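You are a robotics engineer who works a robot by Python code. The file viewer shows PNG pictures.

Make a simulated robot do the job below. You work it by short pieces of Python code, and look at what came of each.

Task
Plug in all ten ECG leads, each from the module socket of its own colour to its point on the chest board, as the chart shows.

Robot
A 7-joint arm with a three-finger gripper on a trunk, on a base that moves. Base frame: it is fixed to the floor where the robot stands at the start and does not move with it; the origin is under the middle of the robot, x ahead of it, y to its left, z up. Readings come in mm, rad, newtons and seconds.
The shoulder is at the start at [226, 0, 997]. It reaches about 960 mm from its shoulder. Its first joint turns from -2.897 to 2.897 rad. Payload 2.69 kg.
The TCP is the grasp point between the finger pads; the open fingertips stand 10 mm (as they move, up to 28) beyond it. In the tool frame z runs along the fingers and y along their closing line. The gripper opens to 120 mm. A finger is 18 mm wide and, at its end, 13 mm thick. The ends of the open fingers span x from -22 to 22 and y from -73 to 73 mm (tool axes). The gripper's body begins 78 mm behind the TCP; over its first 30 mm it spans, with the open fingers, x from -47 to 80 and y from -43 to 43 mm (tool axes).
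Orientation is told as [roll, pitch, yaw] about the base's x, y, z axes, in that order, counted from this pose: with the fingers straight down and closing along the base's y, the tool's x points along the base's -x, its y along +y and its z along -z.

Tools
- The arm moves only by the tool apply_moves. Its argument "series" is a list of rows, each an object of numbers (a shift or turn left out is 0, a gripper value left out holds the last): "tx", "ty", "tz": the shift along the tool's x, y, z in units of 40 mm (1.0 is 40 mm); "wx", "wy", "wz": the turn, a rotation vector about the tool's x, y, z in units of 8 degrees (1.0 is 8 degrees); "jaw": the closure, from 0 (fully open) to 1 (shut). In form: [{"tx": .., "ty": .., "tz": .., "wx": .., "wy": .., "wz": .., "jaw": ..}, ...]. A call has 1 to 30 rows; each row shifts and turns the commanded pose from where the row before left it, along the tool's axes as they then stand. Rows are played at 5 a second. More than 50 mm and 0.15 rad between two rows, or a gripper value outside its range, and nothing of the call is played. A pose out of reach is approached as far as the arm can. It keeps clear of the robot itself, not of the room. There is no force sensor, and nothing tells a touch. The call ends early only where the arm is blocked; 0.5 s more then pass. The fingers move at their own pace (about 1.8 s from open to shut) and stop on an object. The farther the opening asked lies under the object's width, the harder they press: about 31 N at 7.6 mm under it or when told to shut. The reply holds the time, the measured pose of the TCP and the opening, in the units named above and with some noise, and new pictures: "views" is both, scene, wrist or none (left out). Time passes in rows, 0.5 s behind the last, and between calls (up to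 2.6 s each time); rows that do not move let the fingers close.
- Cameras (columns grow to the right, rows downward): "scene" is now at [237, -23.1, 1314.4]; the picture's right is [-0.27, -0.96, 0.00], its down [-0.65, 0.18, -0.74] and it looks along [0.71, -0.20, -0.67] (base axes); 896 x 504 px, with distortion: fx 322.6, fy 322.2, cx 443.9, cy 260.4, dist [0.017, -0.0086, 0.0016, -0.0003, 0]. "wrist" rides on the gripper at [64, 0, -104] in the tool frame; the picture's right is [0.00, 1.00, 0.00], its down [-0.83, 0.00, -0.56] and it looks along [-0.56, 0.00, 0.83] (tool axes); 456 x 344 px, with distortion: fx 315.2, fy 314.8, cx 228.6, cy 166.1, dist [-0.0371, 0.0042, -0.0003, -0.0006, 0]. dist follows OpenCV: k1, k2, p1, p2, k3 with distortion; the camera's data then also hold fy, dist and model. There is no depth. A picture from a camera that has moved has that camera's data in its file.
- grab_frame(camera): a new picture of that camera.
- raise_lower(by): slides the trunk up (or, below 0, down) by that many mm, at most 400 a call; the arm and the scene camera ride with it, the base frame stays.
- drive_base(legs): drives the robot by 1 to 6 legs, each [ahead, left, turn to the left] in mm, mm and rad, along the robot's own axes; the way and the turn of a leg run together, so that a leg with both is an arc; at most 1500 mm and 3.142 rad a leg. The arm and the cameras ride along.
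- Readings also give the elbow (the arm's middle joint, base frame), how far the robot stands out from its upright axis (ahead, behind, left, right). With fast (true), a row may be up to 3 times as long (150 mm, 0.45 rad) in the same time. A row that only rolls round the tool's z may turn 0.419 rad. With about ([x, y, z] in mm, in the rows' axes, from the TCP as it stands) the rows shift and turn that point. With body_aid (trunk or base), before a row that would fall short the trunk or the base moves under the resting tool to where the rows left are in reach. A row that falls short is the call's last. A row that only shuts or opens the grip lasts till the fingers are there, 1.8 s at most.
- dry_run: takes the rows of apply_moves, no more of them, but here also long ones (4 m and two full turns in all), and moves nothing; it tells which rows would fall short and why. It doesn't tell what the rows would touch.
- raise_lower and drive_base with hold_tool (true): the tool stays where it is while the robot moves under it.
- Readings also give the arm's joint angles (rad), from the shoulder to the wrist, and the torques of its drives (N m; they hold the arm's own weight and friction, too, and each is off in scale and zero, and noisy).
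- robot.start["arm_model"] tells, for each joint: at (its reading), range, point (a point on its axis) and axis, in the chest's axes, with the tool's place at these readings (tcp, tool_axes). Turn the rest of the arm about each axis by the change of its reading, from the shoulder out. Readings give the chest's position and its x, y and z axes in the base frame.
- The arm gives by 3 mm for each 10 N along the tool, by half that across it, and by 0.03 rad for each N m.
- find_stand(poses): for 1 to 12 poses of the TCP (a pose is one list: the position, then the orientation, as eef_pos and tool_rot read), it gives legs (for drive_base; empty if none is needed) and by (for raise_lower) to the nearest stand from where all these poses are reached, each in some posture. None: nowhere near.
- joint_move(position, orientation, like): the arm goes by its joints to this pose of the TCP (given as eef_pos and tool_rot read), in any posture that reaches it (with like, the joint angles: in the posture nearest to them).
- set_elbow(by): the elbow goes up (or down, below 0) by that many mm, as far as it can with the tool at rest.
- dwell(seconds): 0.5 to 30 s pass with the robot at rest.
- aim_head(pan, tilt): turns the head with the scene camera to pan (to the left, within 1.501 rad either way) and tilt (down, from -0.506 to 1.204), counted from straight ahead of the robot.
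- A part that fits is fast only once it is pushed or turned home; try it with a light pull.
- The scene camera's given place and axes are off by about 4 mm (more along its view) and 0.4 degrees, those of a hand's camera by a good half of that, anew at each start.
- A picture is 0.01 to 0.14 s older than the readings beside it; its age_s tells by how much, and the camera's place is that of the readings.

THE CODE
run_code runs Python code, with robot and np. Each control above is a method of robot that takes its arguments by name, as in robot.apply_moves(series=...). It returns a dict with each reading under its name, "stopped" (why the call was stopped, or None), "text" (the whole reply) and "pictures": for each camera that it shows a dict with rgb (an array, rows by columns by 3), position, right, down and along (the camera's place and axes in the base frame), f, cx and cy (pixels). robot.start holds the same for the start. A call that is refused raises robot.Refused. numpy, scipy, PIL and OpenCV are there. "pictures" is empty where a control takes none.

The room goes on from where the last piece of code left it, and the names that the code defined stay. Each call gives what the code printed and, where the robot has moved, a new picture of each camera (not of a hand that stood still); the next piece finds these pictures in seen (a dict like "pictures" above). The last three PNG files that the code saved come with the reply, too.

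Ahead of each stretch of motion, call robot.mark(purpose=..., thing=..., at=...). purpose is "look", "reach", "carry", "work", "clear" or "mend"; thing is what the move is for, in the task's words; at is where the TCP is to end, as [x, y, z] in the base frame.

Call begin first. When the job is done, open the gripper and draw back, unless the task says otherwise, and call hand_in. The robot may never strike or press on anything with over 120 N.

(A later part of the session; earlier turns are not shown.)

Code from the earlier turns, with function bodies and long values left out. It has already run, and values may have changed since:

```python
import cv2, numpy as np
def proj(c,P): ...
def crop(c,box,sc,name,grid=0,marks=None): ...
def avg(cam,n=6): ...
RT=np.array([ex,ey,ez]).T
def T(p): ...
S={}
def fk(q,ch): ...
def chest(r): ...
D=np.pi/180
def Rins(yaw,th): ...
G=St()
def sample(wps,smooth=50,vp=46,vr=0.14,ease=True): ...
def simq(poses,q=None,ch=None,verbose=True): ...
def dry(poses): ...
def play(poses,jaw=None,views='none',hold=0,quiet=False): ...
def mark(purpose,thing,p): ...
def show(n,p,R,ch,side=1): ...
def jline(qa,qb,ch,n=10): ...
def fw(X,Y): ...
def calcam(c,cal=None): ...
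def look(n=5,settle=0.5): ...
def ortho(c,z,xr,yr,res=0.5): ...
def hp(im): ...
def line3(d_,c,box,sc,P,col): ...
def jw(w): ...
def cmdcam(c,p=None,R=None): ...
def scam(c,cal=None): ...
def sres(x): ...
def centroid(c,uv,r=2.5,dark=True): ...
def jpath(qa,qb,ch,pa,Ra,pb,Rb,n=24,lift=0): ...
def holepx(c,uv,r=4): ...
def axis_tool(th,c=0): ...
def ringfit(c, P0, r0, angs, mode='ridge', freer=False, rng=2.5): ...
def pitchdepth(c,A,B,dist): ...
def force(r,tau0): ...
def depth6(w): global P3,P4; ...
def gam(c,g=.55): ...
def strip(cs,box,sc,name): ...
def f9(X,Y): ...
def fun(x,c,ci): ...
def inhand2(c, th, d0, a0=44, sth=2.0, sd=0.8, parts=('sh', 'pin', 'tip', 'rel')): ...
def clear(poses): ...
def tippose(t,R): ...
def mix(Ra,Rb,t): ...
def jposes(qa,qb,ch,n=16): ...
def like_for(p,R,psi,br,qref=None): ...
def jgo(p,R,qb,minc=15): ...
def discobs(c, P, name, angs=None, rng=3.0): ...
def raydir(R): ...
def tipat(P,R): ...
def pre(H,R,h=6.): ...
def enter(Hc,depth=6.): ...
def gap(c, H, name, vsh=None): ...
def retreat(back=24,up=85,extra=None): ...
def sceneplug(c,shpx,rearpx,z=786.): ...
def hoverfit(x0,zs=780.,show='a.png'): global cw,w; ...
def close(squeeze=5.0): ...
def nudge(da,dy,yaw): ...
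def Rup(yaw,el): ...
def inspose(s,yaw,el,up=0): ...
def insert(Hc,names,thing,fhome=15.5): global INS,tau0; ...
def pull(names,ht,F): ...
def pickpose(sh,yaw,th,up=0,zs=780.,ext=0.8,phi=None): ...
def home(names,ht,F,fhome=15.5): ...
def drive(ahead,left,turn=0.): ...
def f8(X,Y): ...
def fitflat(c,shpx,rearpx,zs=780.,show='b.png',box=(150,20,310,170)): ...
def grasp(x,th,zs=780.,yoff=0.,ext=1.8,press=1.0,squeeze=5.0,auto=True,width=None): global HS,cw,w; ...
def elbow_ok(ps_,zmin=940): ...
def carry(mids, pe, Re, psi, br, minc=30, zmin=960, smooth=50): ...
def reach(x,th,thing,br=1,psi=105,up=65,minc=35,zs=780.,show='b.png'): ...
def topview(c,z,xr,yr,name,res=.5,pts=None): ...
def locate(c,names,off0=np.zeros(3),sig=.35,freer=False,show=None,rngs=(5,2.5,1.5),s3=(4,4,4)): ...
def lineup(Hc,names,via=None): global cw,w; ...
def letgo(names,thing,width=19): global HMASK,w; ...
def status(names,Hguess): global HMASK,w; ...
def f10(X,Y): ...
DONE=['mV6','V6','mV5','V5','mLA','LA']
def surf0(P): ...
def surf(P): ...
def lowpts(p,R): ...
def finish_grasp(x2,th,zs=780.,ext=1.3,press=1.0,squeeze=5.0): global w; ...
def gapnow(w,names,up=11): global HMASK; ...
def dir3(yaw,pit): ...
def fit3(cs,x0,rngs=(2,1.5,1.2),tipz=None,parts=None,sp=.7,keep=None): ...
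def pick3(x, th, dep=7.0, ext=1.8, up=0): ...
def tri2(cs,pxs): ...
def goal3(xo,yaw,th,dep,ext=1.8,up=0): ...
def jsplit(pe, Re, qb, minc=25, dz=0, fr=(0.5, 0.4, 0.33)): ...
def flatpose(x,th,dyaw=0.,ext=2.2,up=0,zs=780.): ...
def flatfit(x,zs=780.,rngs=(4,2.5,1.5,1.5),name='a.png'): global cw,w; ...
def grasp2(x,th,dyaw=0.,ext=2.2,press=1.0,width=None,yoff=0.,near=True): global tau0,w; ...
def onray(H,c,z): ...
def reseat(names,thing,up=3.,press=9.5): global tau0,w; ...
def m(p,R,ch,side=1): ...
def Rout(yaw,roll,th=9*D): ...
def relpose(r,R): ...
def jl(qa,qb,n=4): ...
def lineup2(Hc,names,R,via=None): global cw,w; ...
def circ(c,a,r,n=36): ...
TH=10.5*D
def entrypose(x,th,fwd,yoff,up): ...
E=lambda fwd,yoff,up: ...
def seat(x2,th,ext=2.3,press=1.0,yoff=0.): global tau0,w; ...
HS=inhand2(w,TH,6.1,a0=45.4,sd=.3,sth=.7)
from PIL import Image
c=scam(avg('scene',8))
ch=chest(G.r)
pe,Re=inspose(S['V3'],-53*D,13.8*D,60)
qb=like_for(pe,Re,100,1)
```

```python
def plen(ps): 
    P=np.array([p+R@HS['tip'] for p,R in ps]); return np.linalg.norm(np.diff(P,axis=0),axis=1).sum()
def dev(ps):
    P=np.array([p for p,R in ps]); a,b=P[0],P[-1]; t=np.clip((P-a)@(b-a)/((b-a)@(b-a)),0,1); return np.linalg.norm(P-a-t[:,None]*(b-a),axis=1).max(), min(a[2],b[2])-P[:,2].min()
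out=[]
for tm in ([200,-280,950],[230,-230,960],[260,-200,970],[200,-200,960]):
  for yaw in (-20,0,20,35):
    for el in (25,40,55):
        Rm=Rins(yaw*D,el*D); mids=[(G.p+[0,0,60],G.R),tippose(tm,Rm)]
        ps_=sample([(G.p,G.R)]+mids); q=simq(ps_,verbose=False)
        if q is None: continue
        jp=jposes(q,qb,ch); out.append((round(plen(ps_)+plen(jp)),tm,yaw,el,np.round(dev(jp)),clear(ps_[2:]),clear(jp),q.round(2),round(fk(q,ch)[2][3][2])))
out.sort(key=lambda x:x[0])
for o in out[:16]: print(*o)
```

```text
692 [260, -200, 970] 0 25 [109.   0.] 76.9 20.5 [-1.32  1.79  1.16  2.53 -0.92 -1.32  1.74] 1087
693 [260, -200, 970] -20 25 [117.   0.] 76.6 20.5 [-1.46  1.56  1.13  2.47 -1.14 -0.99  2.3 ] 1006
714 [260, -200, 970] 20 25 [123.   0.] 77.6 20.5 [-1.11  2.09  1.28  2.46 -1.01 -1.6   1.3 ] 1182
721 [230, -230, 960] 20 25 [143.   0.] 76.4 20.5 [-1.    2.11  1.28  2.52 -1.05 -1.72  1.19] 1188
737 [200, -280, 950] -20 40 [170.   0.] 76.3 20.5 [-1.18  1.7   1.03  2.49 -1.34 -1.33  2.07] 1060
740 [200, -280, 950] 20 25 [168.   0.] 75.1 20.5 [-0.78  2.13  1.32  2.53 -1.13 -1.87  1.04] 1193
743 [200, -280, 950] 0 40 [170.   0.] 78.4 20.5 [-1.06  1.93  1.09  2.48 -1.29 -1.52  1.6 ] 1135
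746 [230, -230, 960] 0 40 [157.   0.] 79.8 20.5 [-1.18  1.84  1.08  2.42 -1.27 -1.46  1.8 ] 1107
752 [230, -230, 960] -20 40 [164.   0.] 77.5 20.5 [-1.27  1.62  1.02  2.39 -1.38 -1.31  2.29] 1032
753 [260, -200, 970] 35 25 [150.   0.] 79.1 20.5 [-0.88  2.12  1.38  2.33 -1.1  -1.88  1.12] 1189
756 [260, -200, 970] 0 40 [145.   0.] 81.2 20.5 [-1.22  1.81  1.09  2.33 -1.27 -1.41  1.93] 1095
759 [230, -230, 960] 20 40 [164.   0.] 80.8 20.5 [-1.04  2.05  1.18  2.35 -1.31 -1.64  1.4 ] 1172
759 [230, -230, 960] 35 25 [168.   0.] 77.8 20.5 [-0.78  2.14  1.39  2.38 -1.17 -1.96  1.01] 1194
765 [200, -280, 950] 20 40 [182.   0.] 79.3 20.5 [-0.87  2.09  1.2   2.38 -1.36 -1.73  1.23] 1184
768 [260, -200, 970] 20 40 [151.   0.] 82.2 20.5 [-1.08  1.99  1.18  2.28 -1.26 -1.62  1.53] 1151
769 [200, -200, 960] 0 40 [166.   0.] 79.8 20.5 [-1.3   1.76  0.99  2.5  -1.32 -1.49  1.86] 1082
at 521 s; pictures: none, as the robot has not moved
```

```python
pe,Re=inspose(S['V3'],-53*D,13.8*D,70); qb=like_for(pe,Re,100,1)
for tm,yaw,el in (([240,-220,965],0,28),([260,-200,970],0,25)):
    Rm=Rins(yaw*D,el*D); mids=[(G.p+[0,0,70],G.R),tippose(tm,Rm)]
    ps_=sample([(G.p,G.R)]+mids); q=simq(ps_)
    for p,R in ps_[::2]: print(T(p+R@HS['tip']).round(),(R[:,2]@RT).round(2))
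    for p,R in jposes(q,qb,ch,8): print(T(p+R@HS['tip']).round(),(R[:,2]@RT).round(2),'body low',T(p+R@np.array([-47,0,-86])).round(),clear([(p,R)]))
    print(dev(jposes(q,qb,ch)))
print(dry(ps_))
```

```text
ok 14 q [-1.292  1.876  1.14   2.551 -1.018 -1.339  1.665] psi 101 min margin 0.01 min elbow z 1032
[ 176. -459.  806.] [-0.06 -0.18 -0.98]
[ 179. -435.  863.] [ 0.04 -0.12 -0.99]
[ 187. -393.  879.] [ 0.23 -0.03 -0.97]
[ 197. -351.  896.] [ 0.41  0.03 -0.91]
[ 209. -309.  915.] [ 0.59  0.06 -0.81]
[ 223. -268.  936.] [ 0.74  0.05 -0.67]
[ 237. -228.  960.] [ 0.86  0.01 -0.5 ]
[ 240. -220.  965.] [ 0.88  0.   -0.47] body low [ 131. -221. 1012.] 185.6
[ 286. -223.  987.] [ 0.92 -0.13 -0.36] body low [ 173. -210. 1021.] 207.8
[ 321. -214. 1009.] [ 0.94 -0.23 -0.24] body low [ 207. -188. 1029.] 229.2
[ 343. -195. 1025.] [ 0.93 -0.33 -0.14] body low [ 230. -157. 1032.] 175.2
[ 350. -170. 1028.] [ 0.9  -0.43 -0.06] body low [ 242. -121. 1026.] 169.4
[ 342. -142. 1015.] [ 0.85 -0.53 -0.04] body low [ 240.  -81. 1010.] 153.5
[ 320. -111.  986.] [ 0.78 -0.62 -0.06] body low [226. -38. 983.] 127.0
[282. -77. 941.] [ 0.69 -0.71 -0.13] body low [198.   7. 948.] 105.4
[227. -40. 886.] [ 0.58 -0.78 -0.24] body low [156.  53. 905.] 30.5
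(np.float64(124.15418780613554), np.float64(0.0))
ok 14 q [-1.319  1.793  1.165  2.531 -0.922 -1.318  1.738] psi 96 min margin 0.03 min elbow z 1033
[ 176. -459.  807.] [-0.06 -0.18 -0.98]
[ 181. -433.  864.] [ 0.05 -0.12 -0.99]
[ 193. -387.  880.] [ 0.24 -0.02 -0.97]
[ 206. -342.  898.] [ 0.44  0.04 -0.9 ]
[ 222. -296.  917.] [ 0.62  0.07 -0.78]
[ 239. -252.  940.] [ 0.77  0.06 -0.63]
[ 256. -208.  965.] [ 0.89  0.01 -0.46]
[ 260. -200.  970.] [ 0.91  0.   -0.42] body low [ 149. -201. 1011.] 190.6
[ 302. -200.  991.] [ 0.94 -0.11 -0.31] body low [ 187. -188. 1020.] 212.0
[ 332. -191. 1011.] [ 0.96 -0.22 -0.2 ] body low [ 217. -167. 1026.] 175.9
[ 350. -175. 1024.] [ 0.94 -0.32 -0.1 ] body low [ 237. -139. 1027.] 170.0
[ 354. -154. 1024.] [ 0.91 -0.42 -0.04] body low [ 245. -106. 1020.] 163.5
[ 344. -130. 1010.] [ 0.85 -0.52 -0.02] body low [ 242.  -70. 1004.] 147.1
[ 320. -104.  981.] [ 0.78 -0.62 -0.06] body low [226. -31. 978.] 121.5
[282. -74. 938.] [ 0.7  -0.71 -0.13] body low [198.  10. 944.] 102.1
[227. -40. 886.] [ 0.58 -0.78 -0.24] body low [156.  53. 905.] 30.5
(np.float64(109.2194411503471), np.float64(0.0))
every row is in reach
at 521 s; pictures: scene, wrist
```

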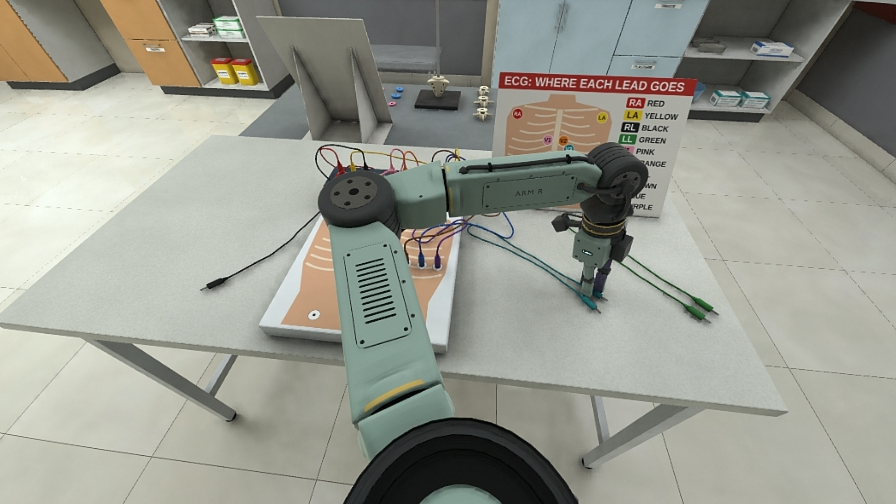

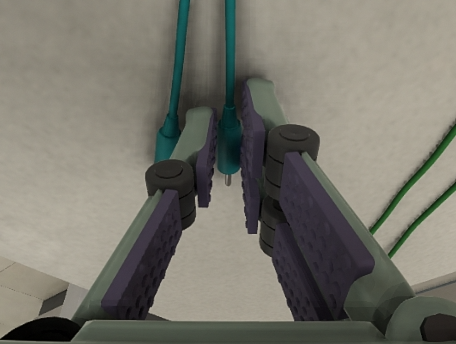

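```python
pe,Re=inspose(S['V3'],-53*D,13.8*D,85); qb=like_for(pe,Re,100,1)
Rm=Rins(0,28*D); mids=[(G.p+[0,0,75],G.R),tippose([278,-225,972],Rm)]
ps_=sample([(G.p,G.R)]+mids); q=simq(ps_); print(dev(jposes(q,qb,ch)),clear(jposes(q,qb,ch)))
mark('carry','teal lead plug to V3',inspose(S['V3'],-53*D,13.8*D,0)[0])
play(ps_)
c=scam(avg('scene',6)); Image.fromarray(gam(c,.85)).resize((1792,1008),Image.LANCZOS).save('s.png')
```

```text
ok 14 q [-1.222  1.89   1.195  2.438 -0.991 -1.306  1.699] psi 101 min margin 0.13 min elbow z 1032
(np.float64(113.73130390781698), np.float64(0.0)) 45.5
t 524.0 T [ 268.3 -225.  1020.4] err [1.37 0.63 0.09] [ 0.08  0.06 -0.16] w 11.9 q [-1.204, 1.827, 1.183, 2.44, -0.974, -1.353, 1.74] tau [0.02, 15.81, -11.18, -3.08, 2.04, 0.17, -0.12] elbow [ -65.  115. 1100.]
at 525 s; pictures: scene, wrist, s.png
```

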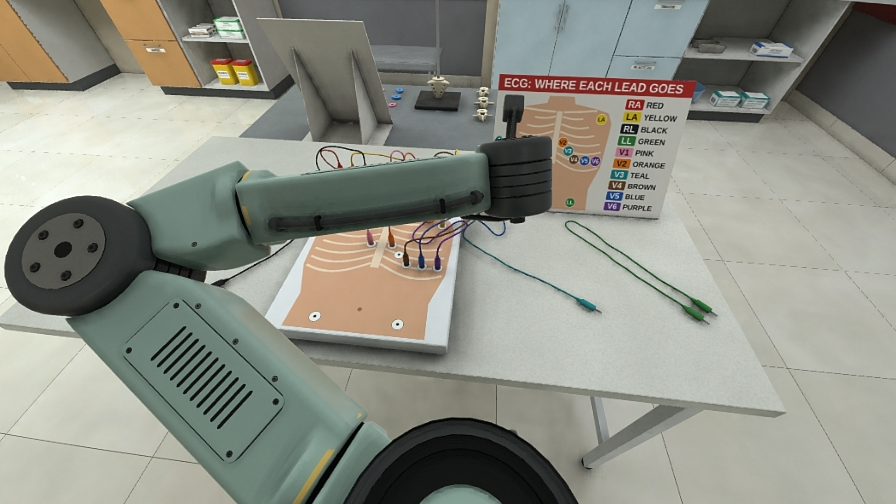

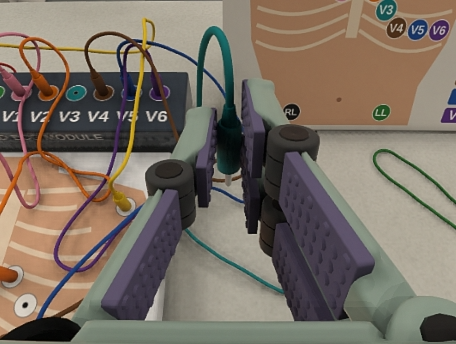

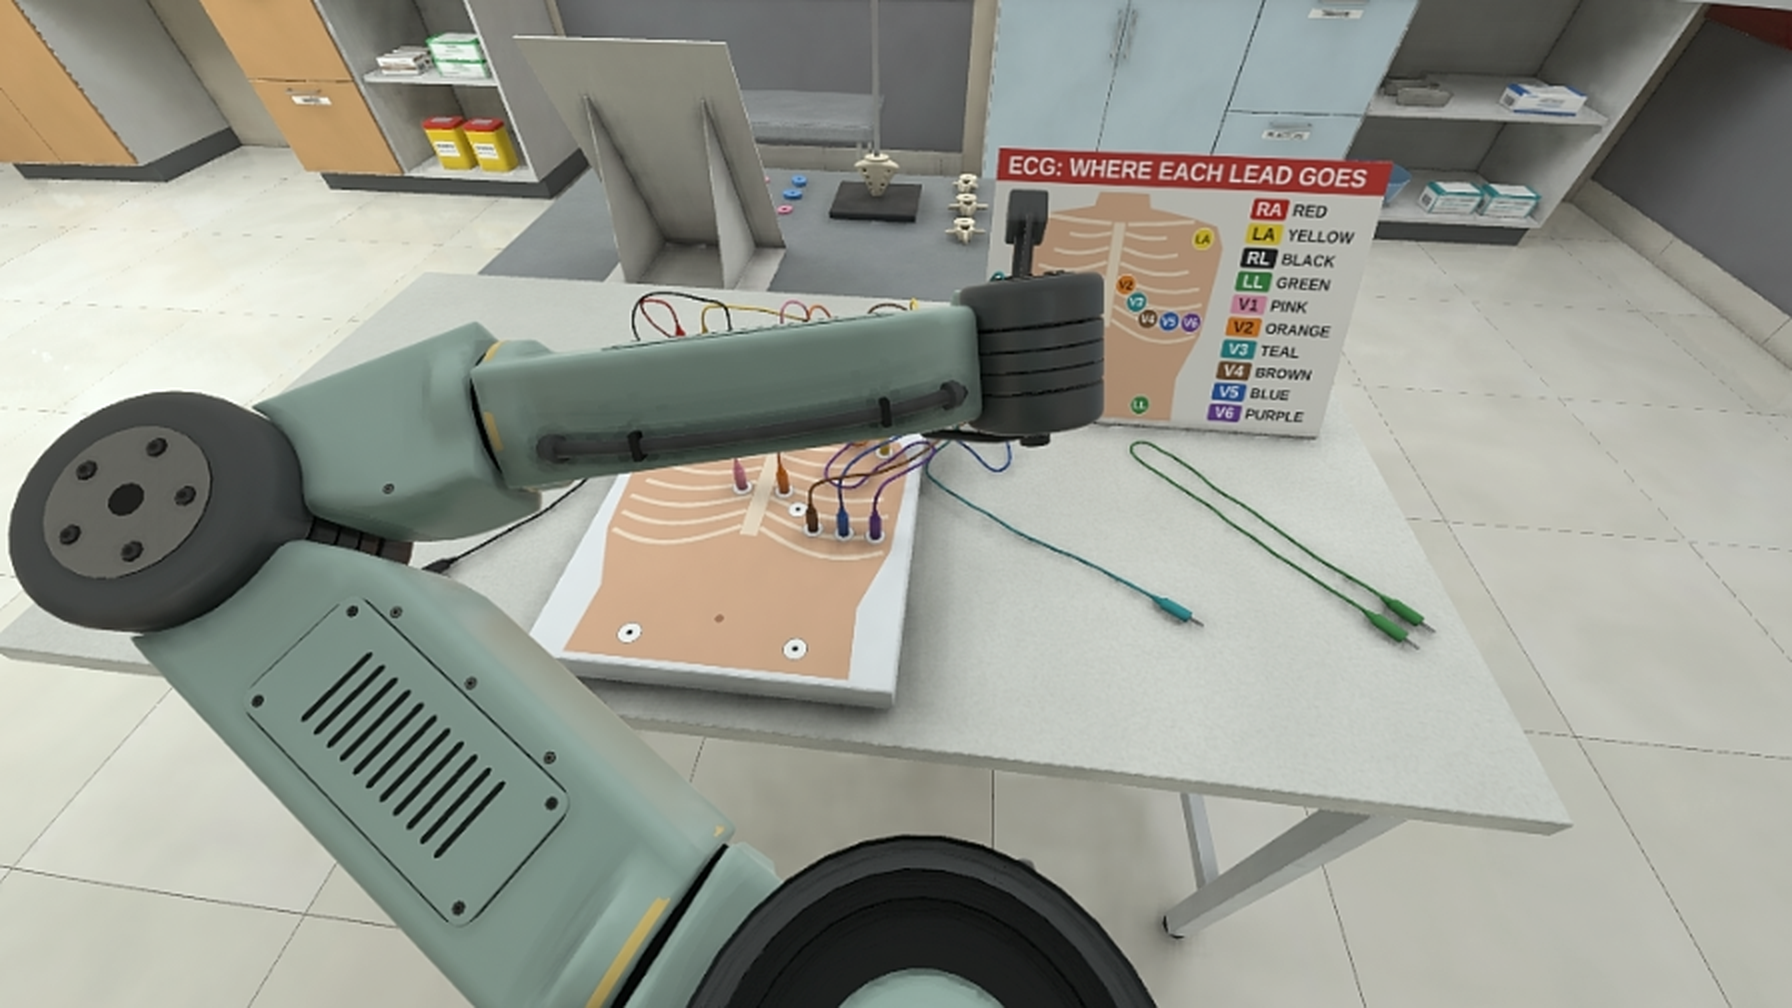

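```python
w=calcam(avg('wrist',8)); c=scam(avg('scene',12))
crop(gam(w,.8),(0,0,456,344),3,'a.png',grid=20)
crop(gam(c,.9),(430,200,530,260),12,'s.png',grid=10)
```

```text
at 525 s; pictures: a.png, s.png
```

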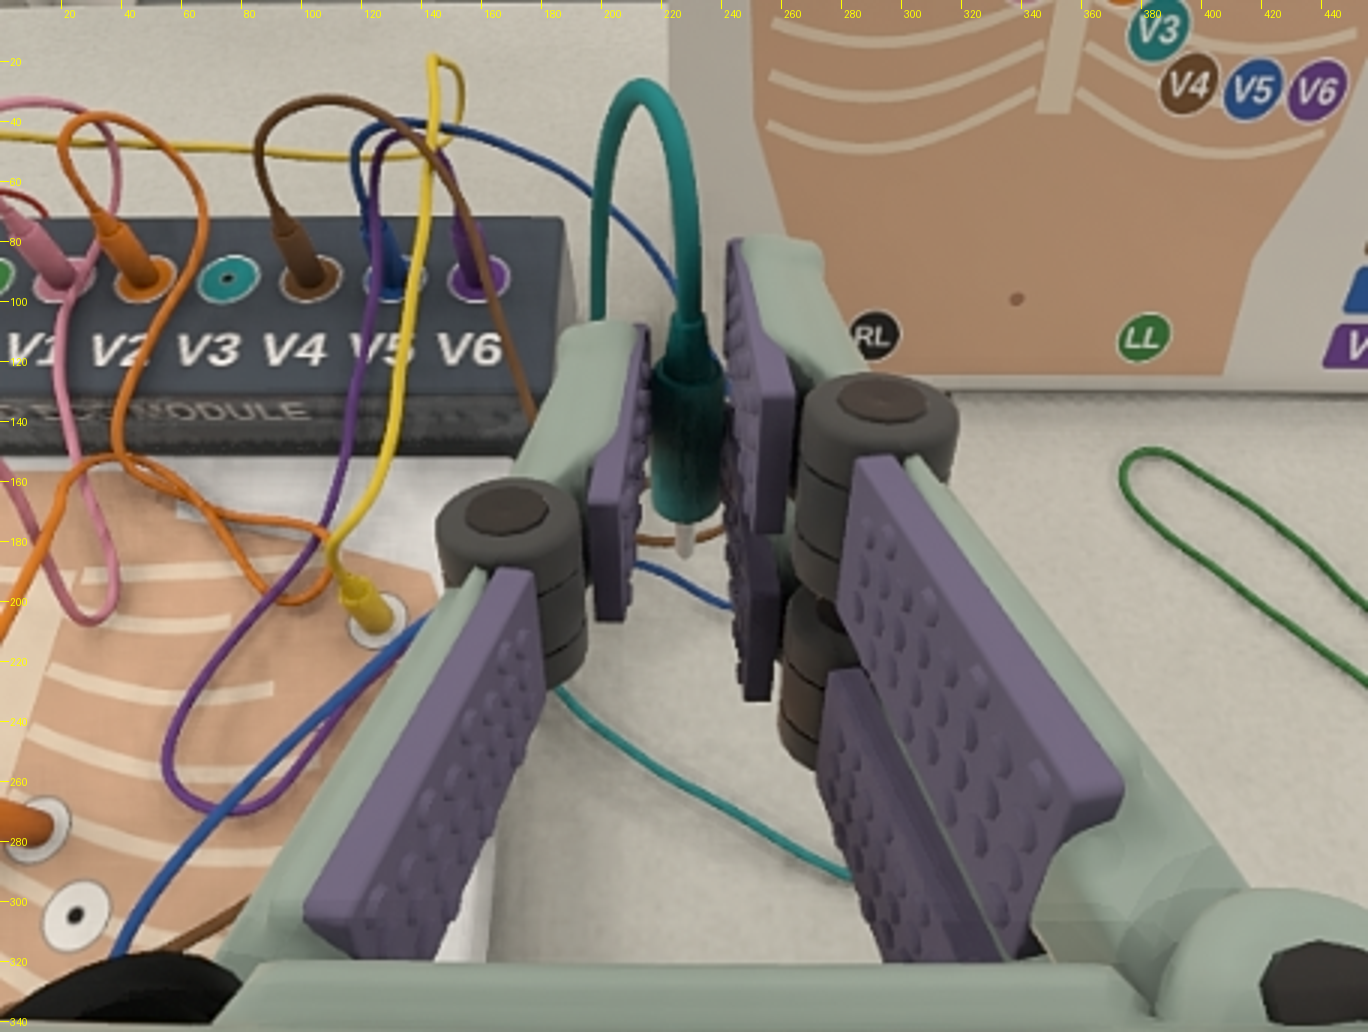

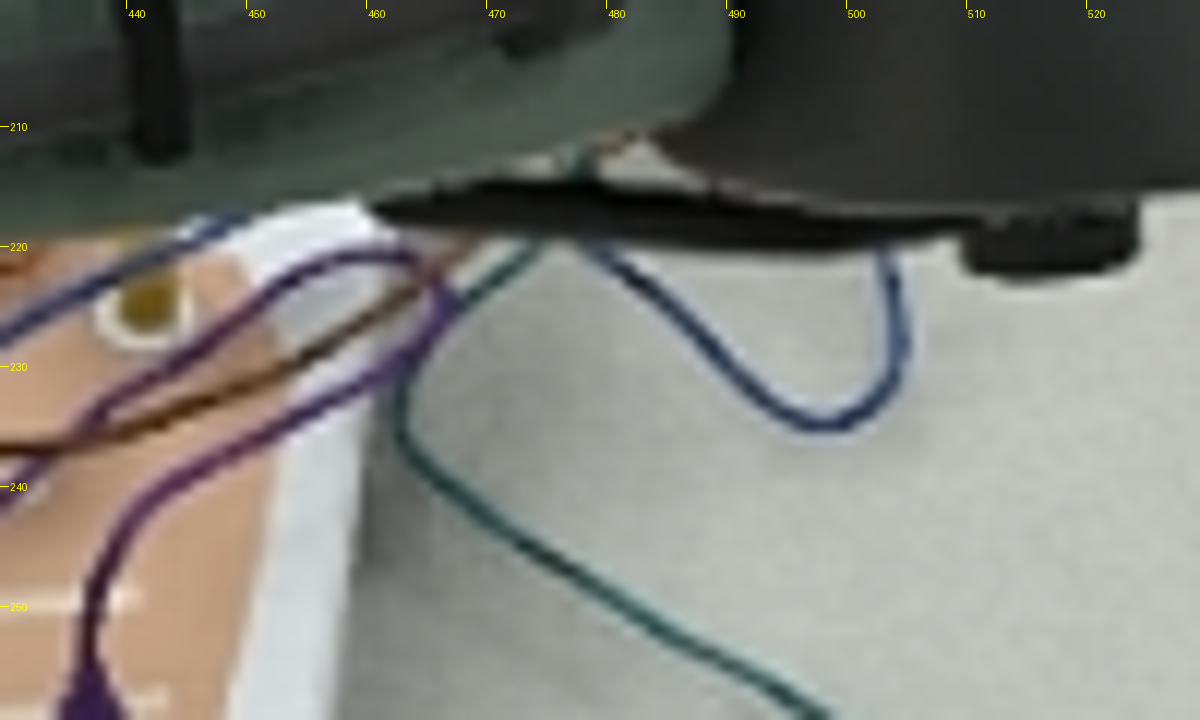

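```python
ok=jsplit(pe,Re,qb,20); print(ok)
w=look(); HS=inhand2(w,TH,6.1,a0=45.7,sd=.3,sth=.7); cw=cmdcam(w)
Hc,_=locate(cw,['V3'],np.zeros(3),show='b.png',s3=(4,4,1))
crop(gam(w,.8),(0,0,456,344),3,'a.png',grid=20,marks=proj(cw,[S['V3'],S['V2'],S['V4'],S['V1']]))
c=scam(avg('scene',6)); crop(gam(c,.85),(260,120,660,380),3.5,'s.png',grid=20)
```

```text
refused it found no way there; nothing moved
t 526.7 T [ 345.1 -145.4 1072.7] err [-0.64  0.83 -0.59] [0.1  0.1  0.13] w 11.9 q [-1.527, 1.792, 1.421, 2.187, -0.429, -0.257, 1.602] stopped None
t 529.9 T [213.3 -22.3 946. ] err [0.02 0.1  0.38] [ 0.04  0.15 -0.03] w 11.9 q [-1.847, 1.682, 1.628, 1.941, 0.161, 0.836, 1.457] stopped None
True
cam-tool T [214.22 -21.5  945.56] lag [ 0.9   0.89 -0.07] [-0.14  0.3  -0.01] w 11.9 tau [0.34, 19.68, -13.08, -0.38, -1.69, -0.11, -0.06]
a 45.24 (corner 43.28) y -0.34 yaw -0.86 th 10.4 d 5.94 res 0.24 tip [-37.04   -0.546  32.616]
shift [ 0.65  0.47 -0.74] pts [48] own 0.0 res 0.06
at 530 s; pictures: scene, wrist, b.png, a.png, s.png
```

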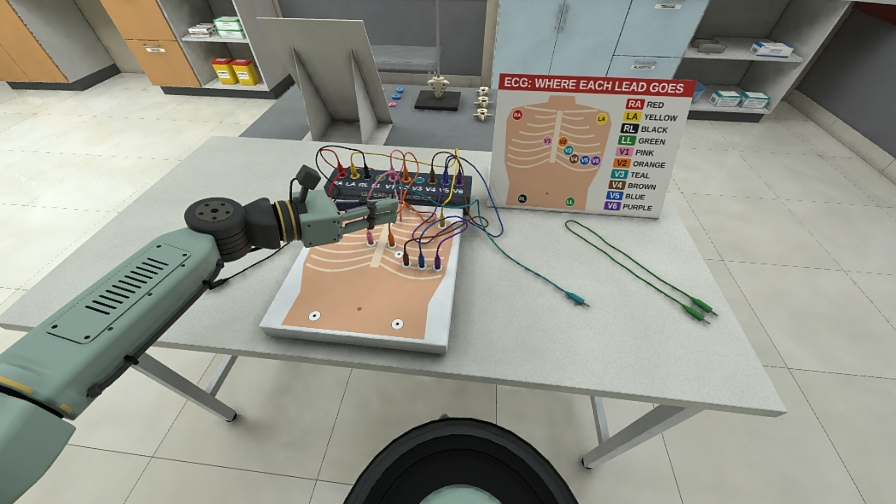

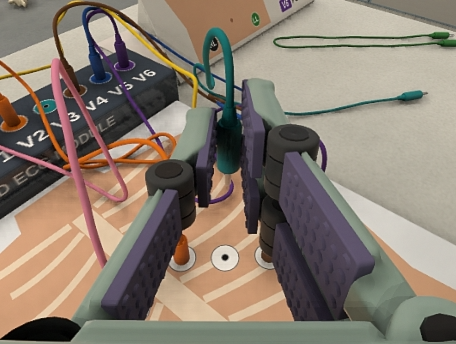

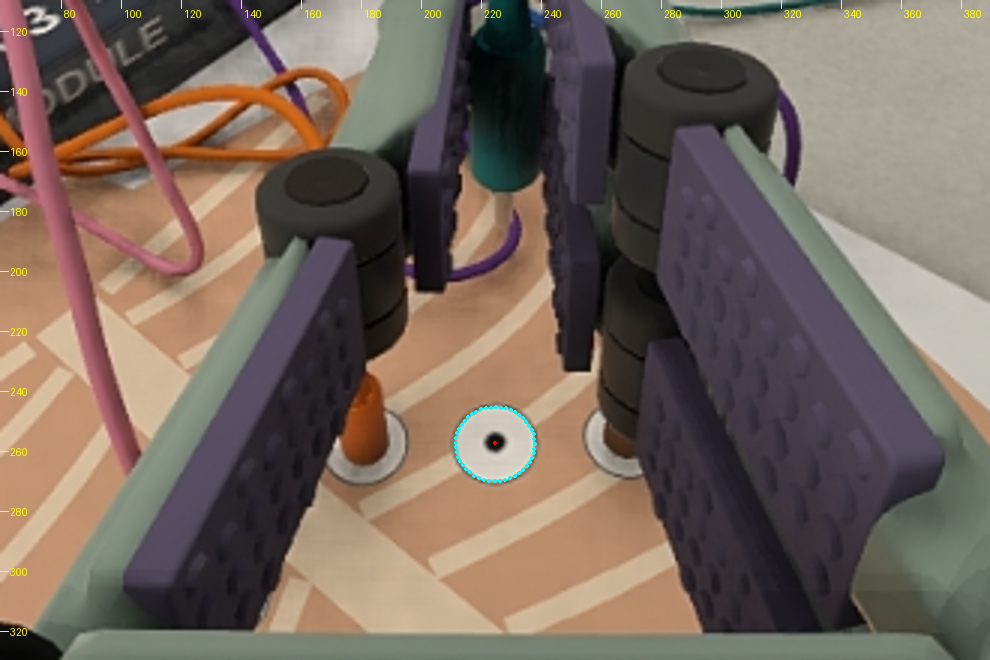

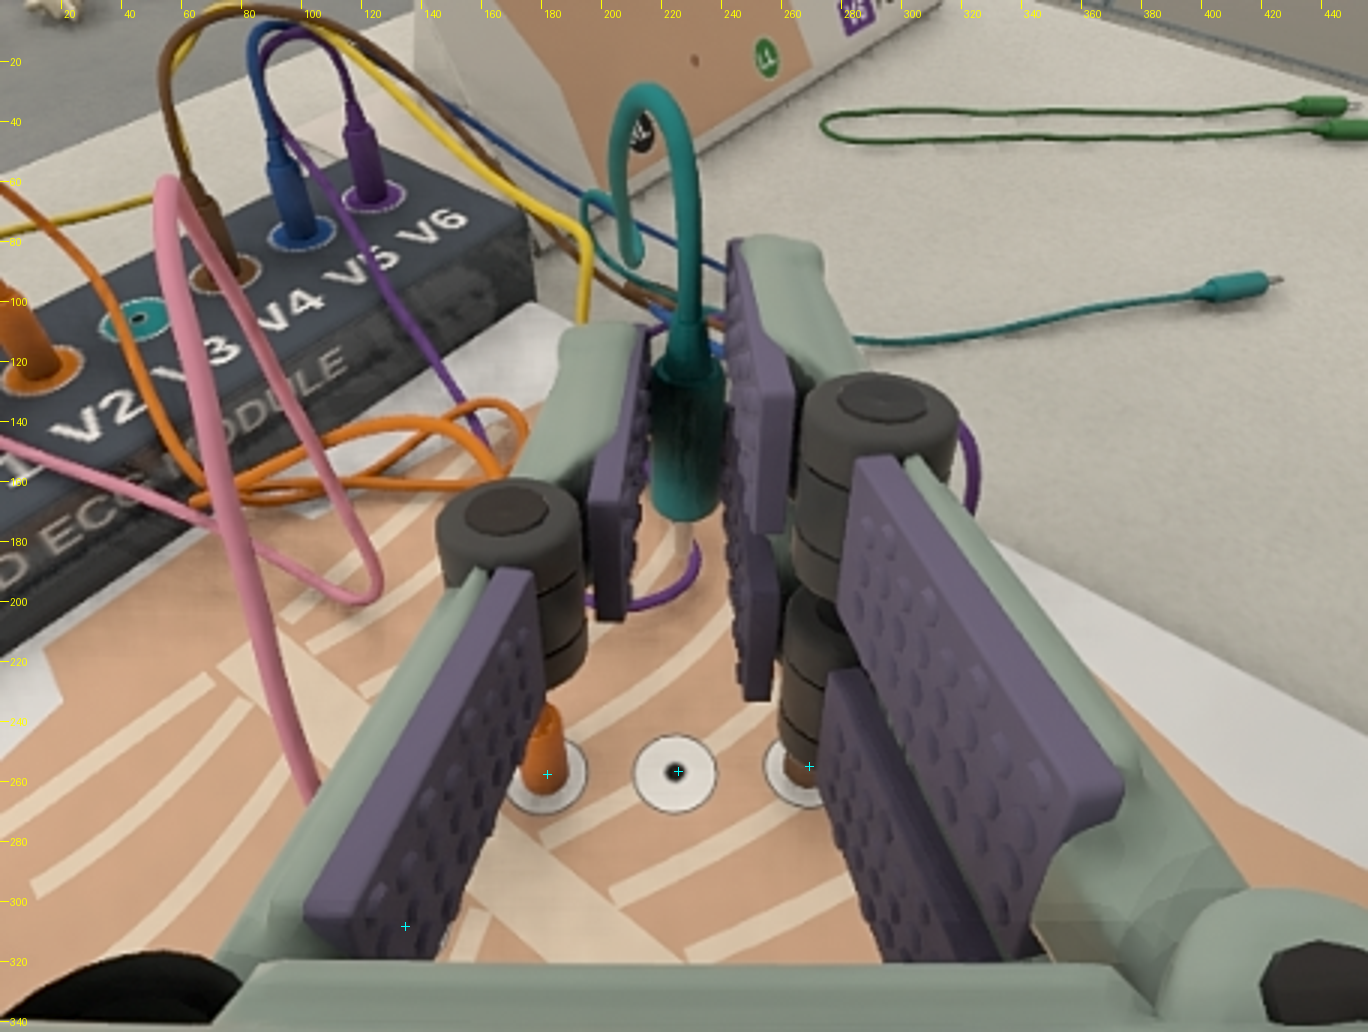

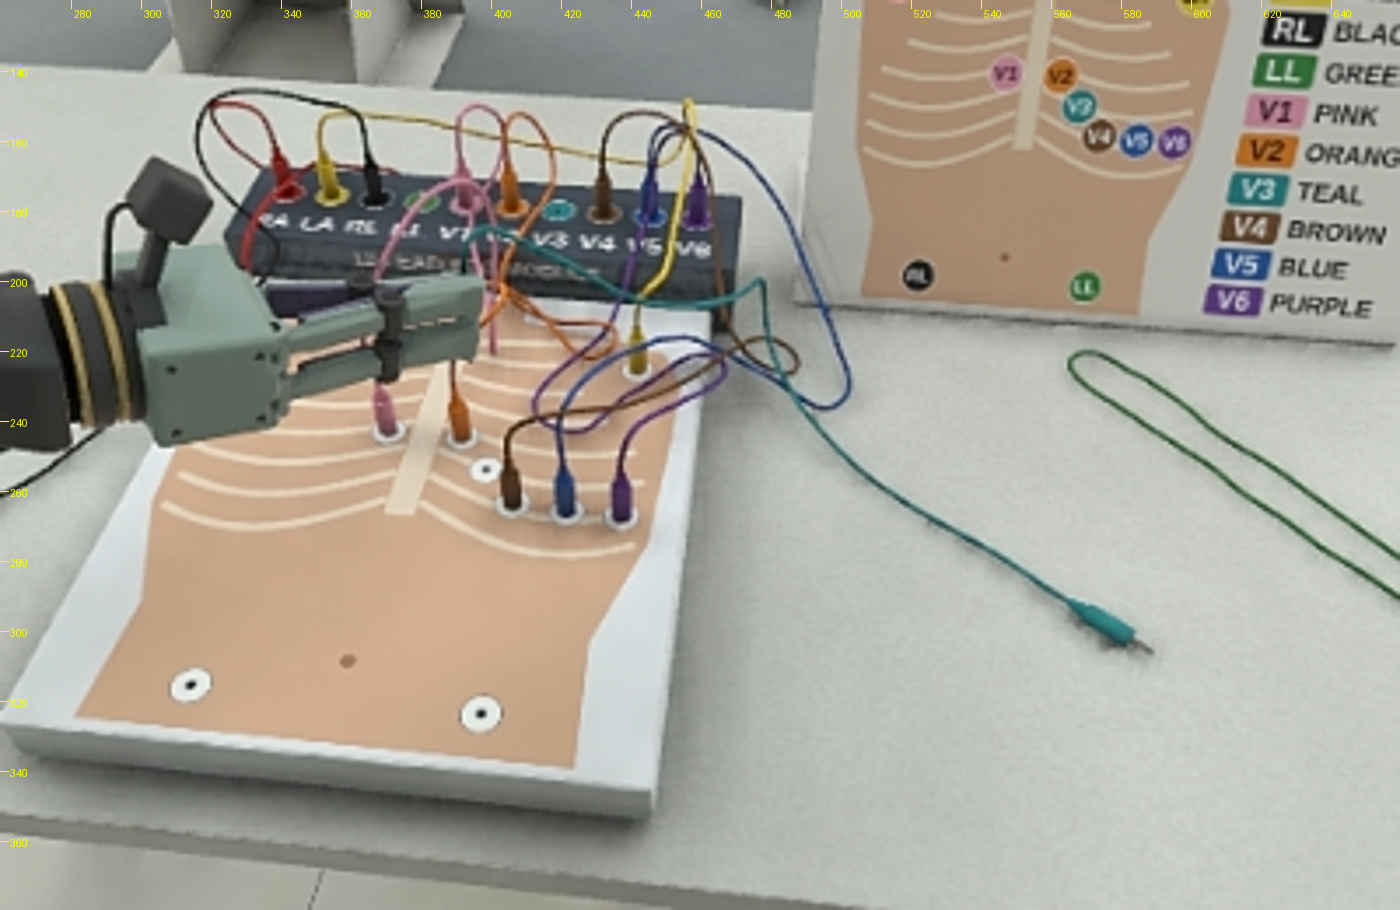

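```python
names=['V3']; Hc=onray(Hc,cw,S['V3'][2]+.1)
R=Rup(-52*D,13.8*D)
Hc=lineup2(Hc,names,R)
crop(gam(w,.8),(100,20,356,260),4,'s.png',grid=20)
```

```text
cam-tool T [209.55 -17.08 866.2 ] lag [-0.14 -0.09 -0.16] [0.01 0.49 0.02] w 11.9 tau [-0.24, 20.67, -13.08, 0.63, -1.66, 0.04, -0.12]
shift [0.02 0.75 0.11] pts [12] own 0.0 res 0.04
hole-tip [ 3.18 -4.71 -5.99]
at 533 s; pictures: scene, wrist, b.png, a.png, s.png
```

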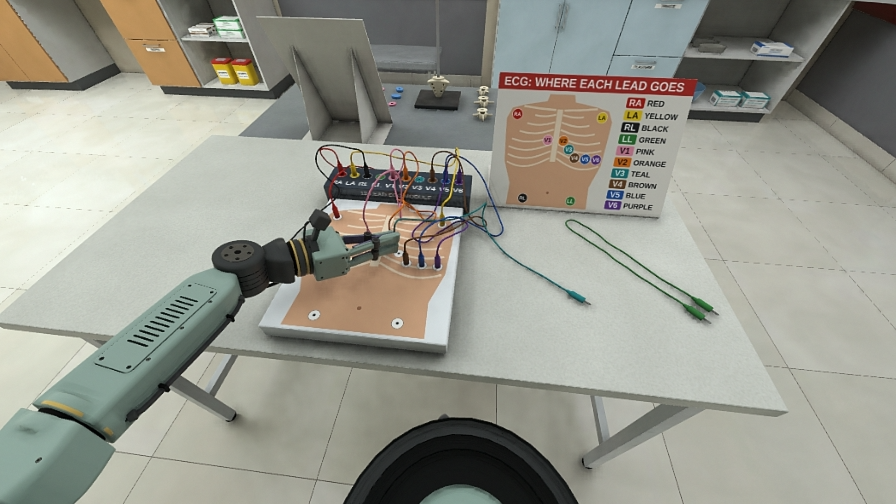

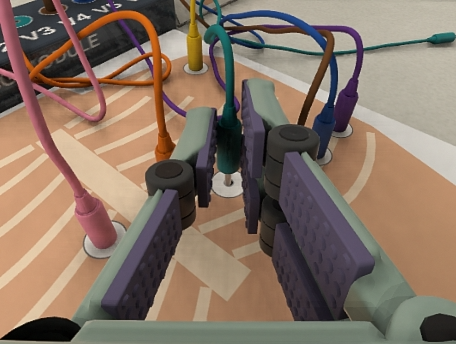

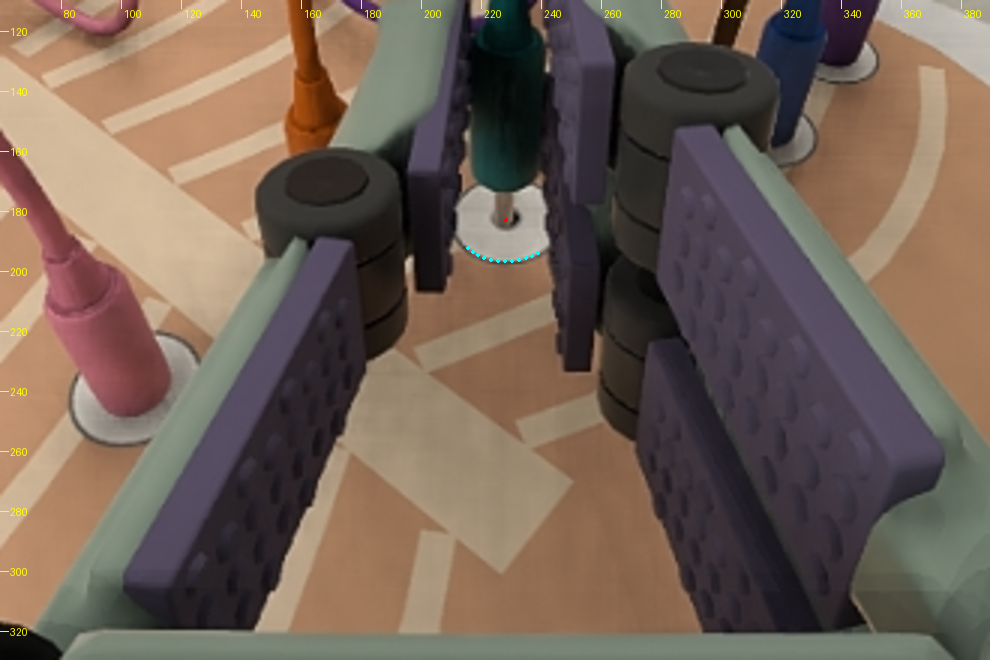

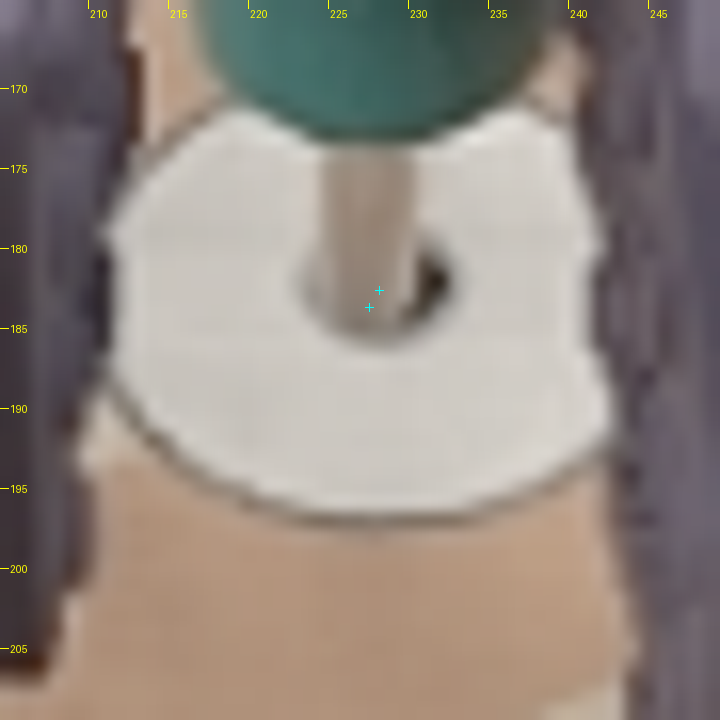

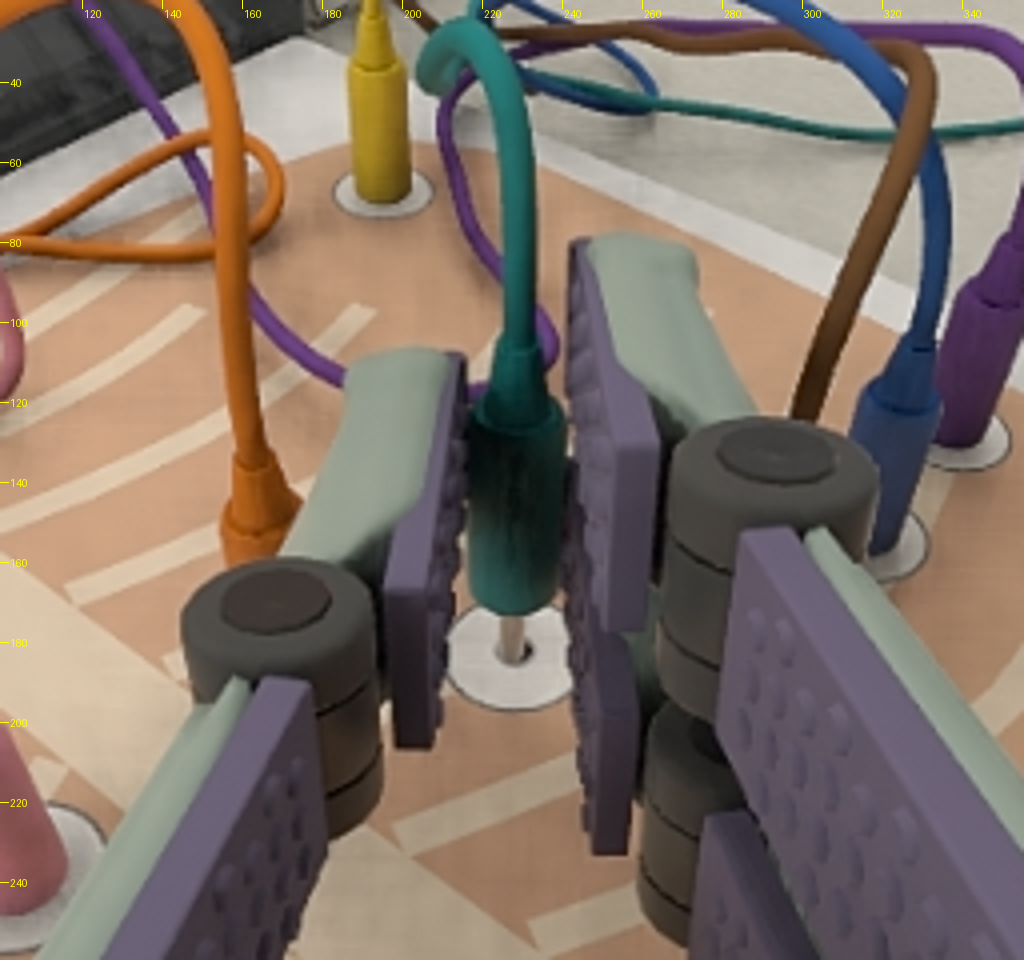

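```python
ok=insert(Hc,names,'teal lead plug into V3'); print(ok)
strip(INS,(200,100,260,205),5,'a.png')
```

```text
cam-tool T [213.25 -21.65 854.25] lag [0.25 0.2  0.89] [-0.15  0.19  0.06] w 11.9 tau [-0.14, 20.69, -12.05, 0.76, -1.23, 0.01, -0.05]
shift [0.42 0.64 0.15] pts [10] own 0.01 res 0.04
   hole-tip [ 0.17 -0.05  6.15] F [-0.3  0.4  2.4]
lean [-2.1  2.7]
cam-tool T [211.17 -19.58 845.45] lag [-0.73  0.88  5.47] [-0.98 -0.14 -0.14] w 11.9 tau [0.0, 19.57, -5.7, -0.17, 2.05, -0.43, -0.02]
shift [-1.12  2.14  1.6 ] pts [8] own 0.02 res 0.02
   hole-tip [ 0.52  0.06 16.06] F [-1.9  0.9 19.1]
cam-tool T [211.89 -19.59 845.43] lag [-0.02  0.87 -0.9 ] [-0.06  0.55 -0.18] w 11.9 tau [-0.22, 20.44, -13.91, 0.16, -2.01, -0.38, 0.01]
shift [-0.88  2.85  1.62] pts [8] own 0.0 res 0.02
   hole-tip [ 0.57  0.09 16.57] F [-1.8 -0.4 -1.5]
pull -1.5 gave -0.51
True
at 537 s; pictures: scene, wrist, a.png
```

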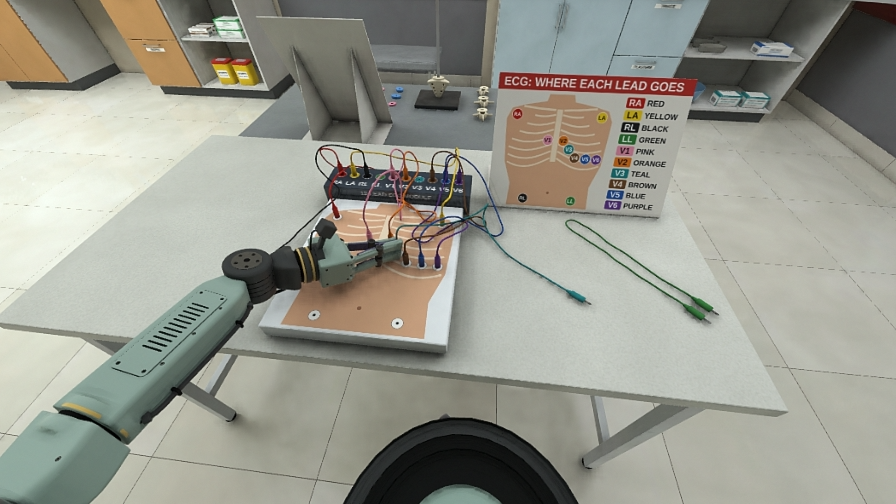

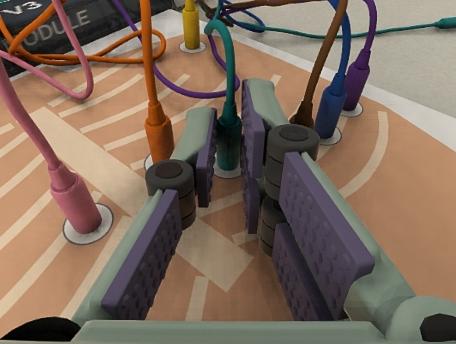

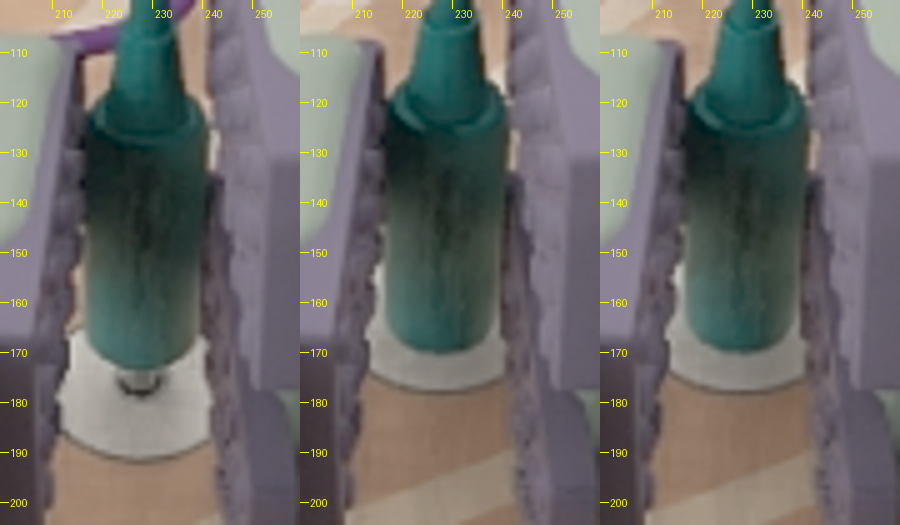

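```python
play([(G.p+[0,0,1.0],G.R)],quiet=True); H,ht,F=status(names,np.array([0,0,16.])); INS.append(w)
if ht[2]>15: letgo(names,'teal lead plug in V3',width=17.5); DONE.append('V3')
strip(INS,(200,100,260,205),4,'a.png')
c=scam(avg('scene',10)); crop(gam(c,.85),(555,280,605,315),16,'s.png',grid=5)
```

```text
cam-tool T [211.8  -18.51 844.26] lag [-0.1   1.94 -3.07] [ 0.2   0.61 -0.1 ] w 11.9 tau [0.18, 21.45, -17.27, 0.74, -3.49, -0.14, -0.06]
shift [-1.23  4.33  0.68] pts [8] own 0.02 res 0.04
   hole-tip [ 0.34  0.28 16.89] F [-1.2 -0.2 -9.5]
cam-tool T [212.12 -19.52 848.02] lag [0.22 0.94 0.7 ] [-0.36  0.06 -0.06] w 17.6 tau [-0.16, 19.82, -12.97, 1.04, -1.62, 0.02, -0.1]
shift [-0.13  1.53  0.34] pts [34] own 0.01 res 0.09
gap 1.45
at 539 s; pictures: scene, wrist, a.png, s.png
```

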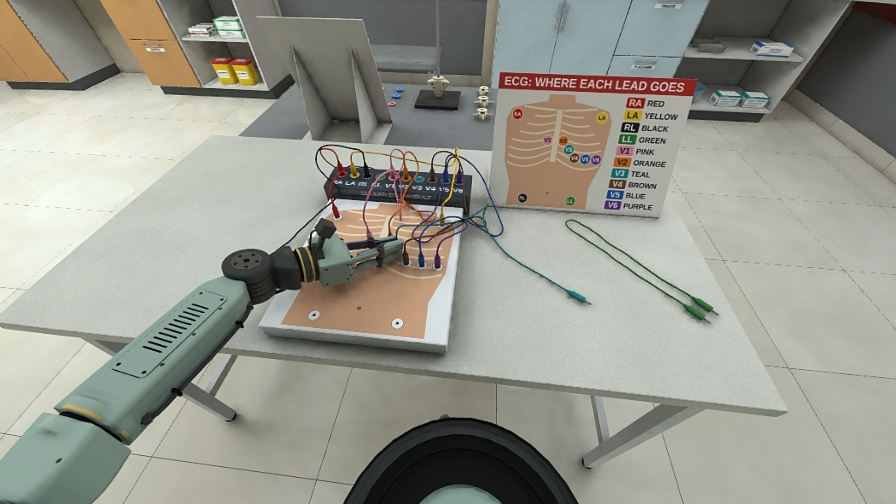

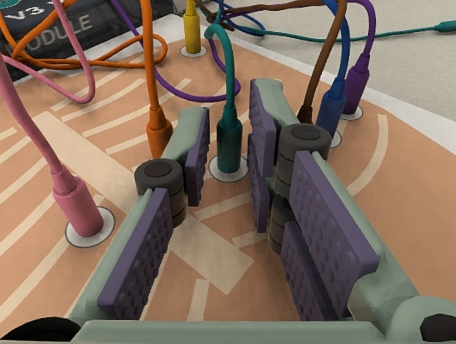

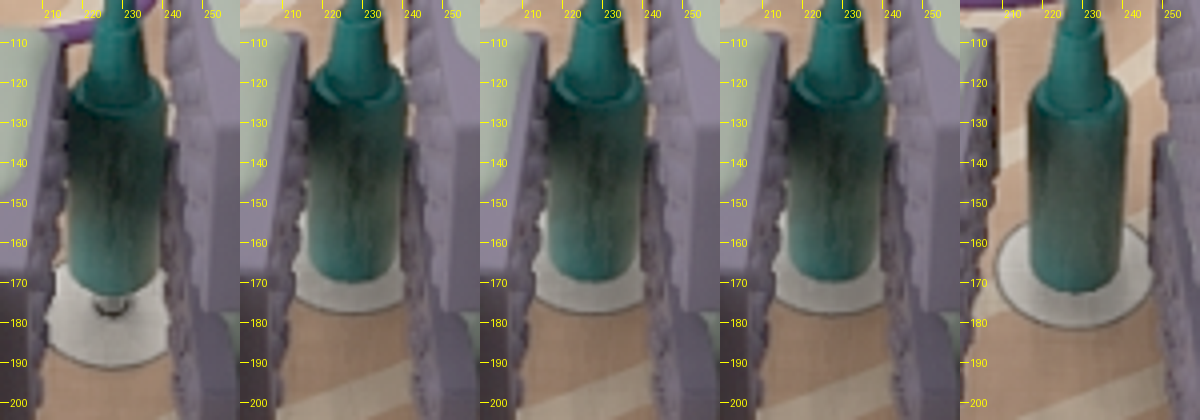

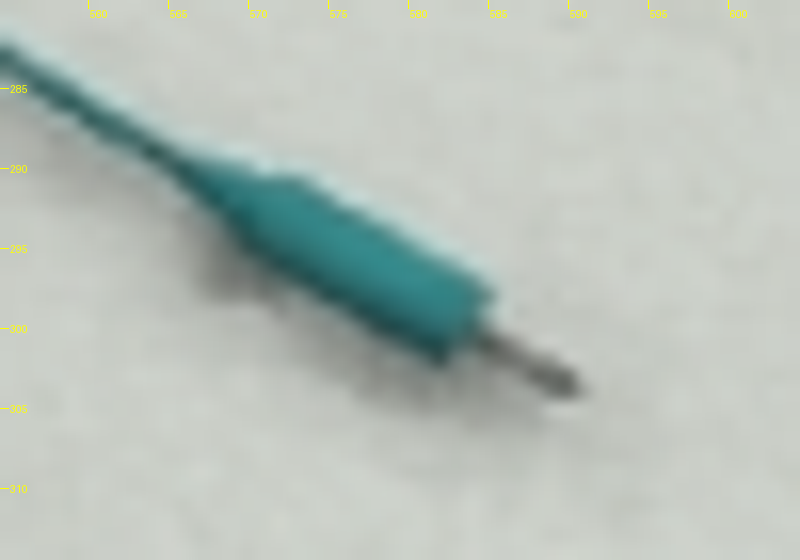

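```python
tau0=np.array(G.r['joint torques']); p1=G.p.copy()
mark('mend','teal lead plug in V3',p1-[0,0,1]); close()
play(sample([(G.p,G.R),(p1-[0,0,7.0],G.R)],vp=3.5,ease=False),quiet=True); H,ht,F=status(names,np.array([0,0,14.])); INS=INS[-1:]+[w]
strip(INS,(200,100,260,205),5,'a.png')
```

```text
width 11.9
cam-tool T [211.64 -20.81 845.95] lag [-0.26 -0.35  5.62] [-1.06 -0.58 -0.1 ] w 11.9 tau [-0.09, 19.68, -5.27, 0.54, 1.98, 0.04, -0.11]
shift [-0.47  0.89  0.69] pts [9] own 0.02 res 0.03
   hole-tip [ 0.35  0.08 14.51] F [ 0.4  0.9 18.4]
at 542 s; pictures: scene, wrist, a.png
```

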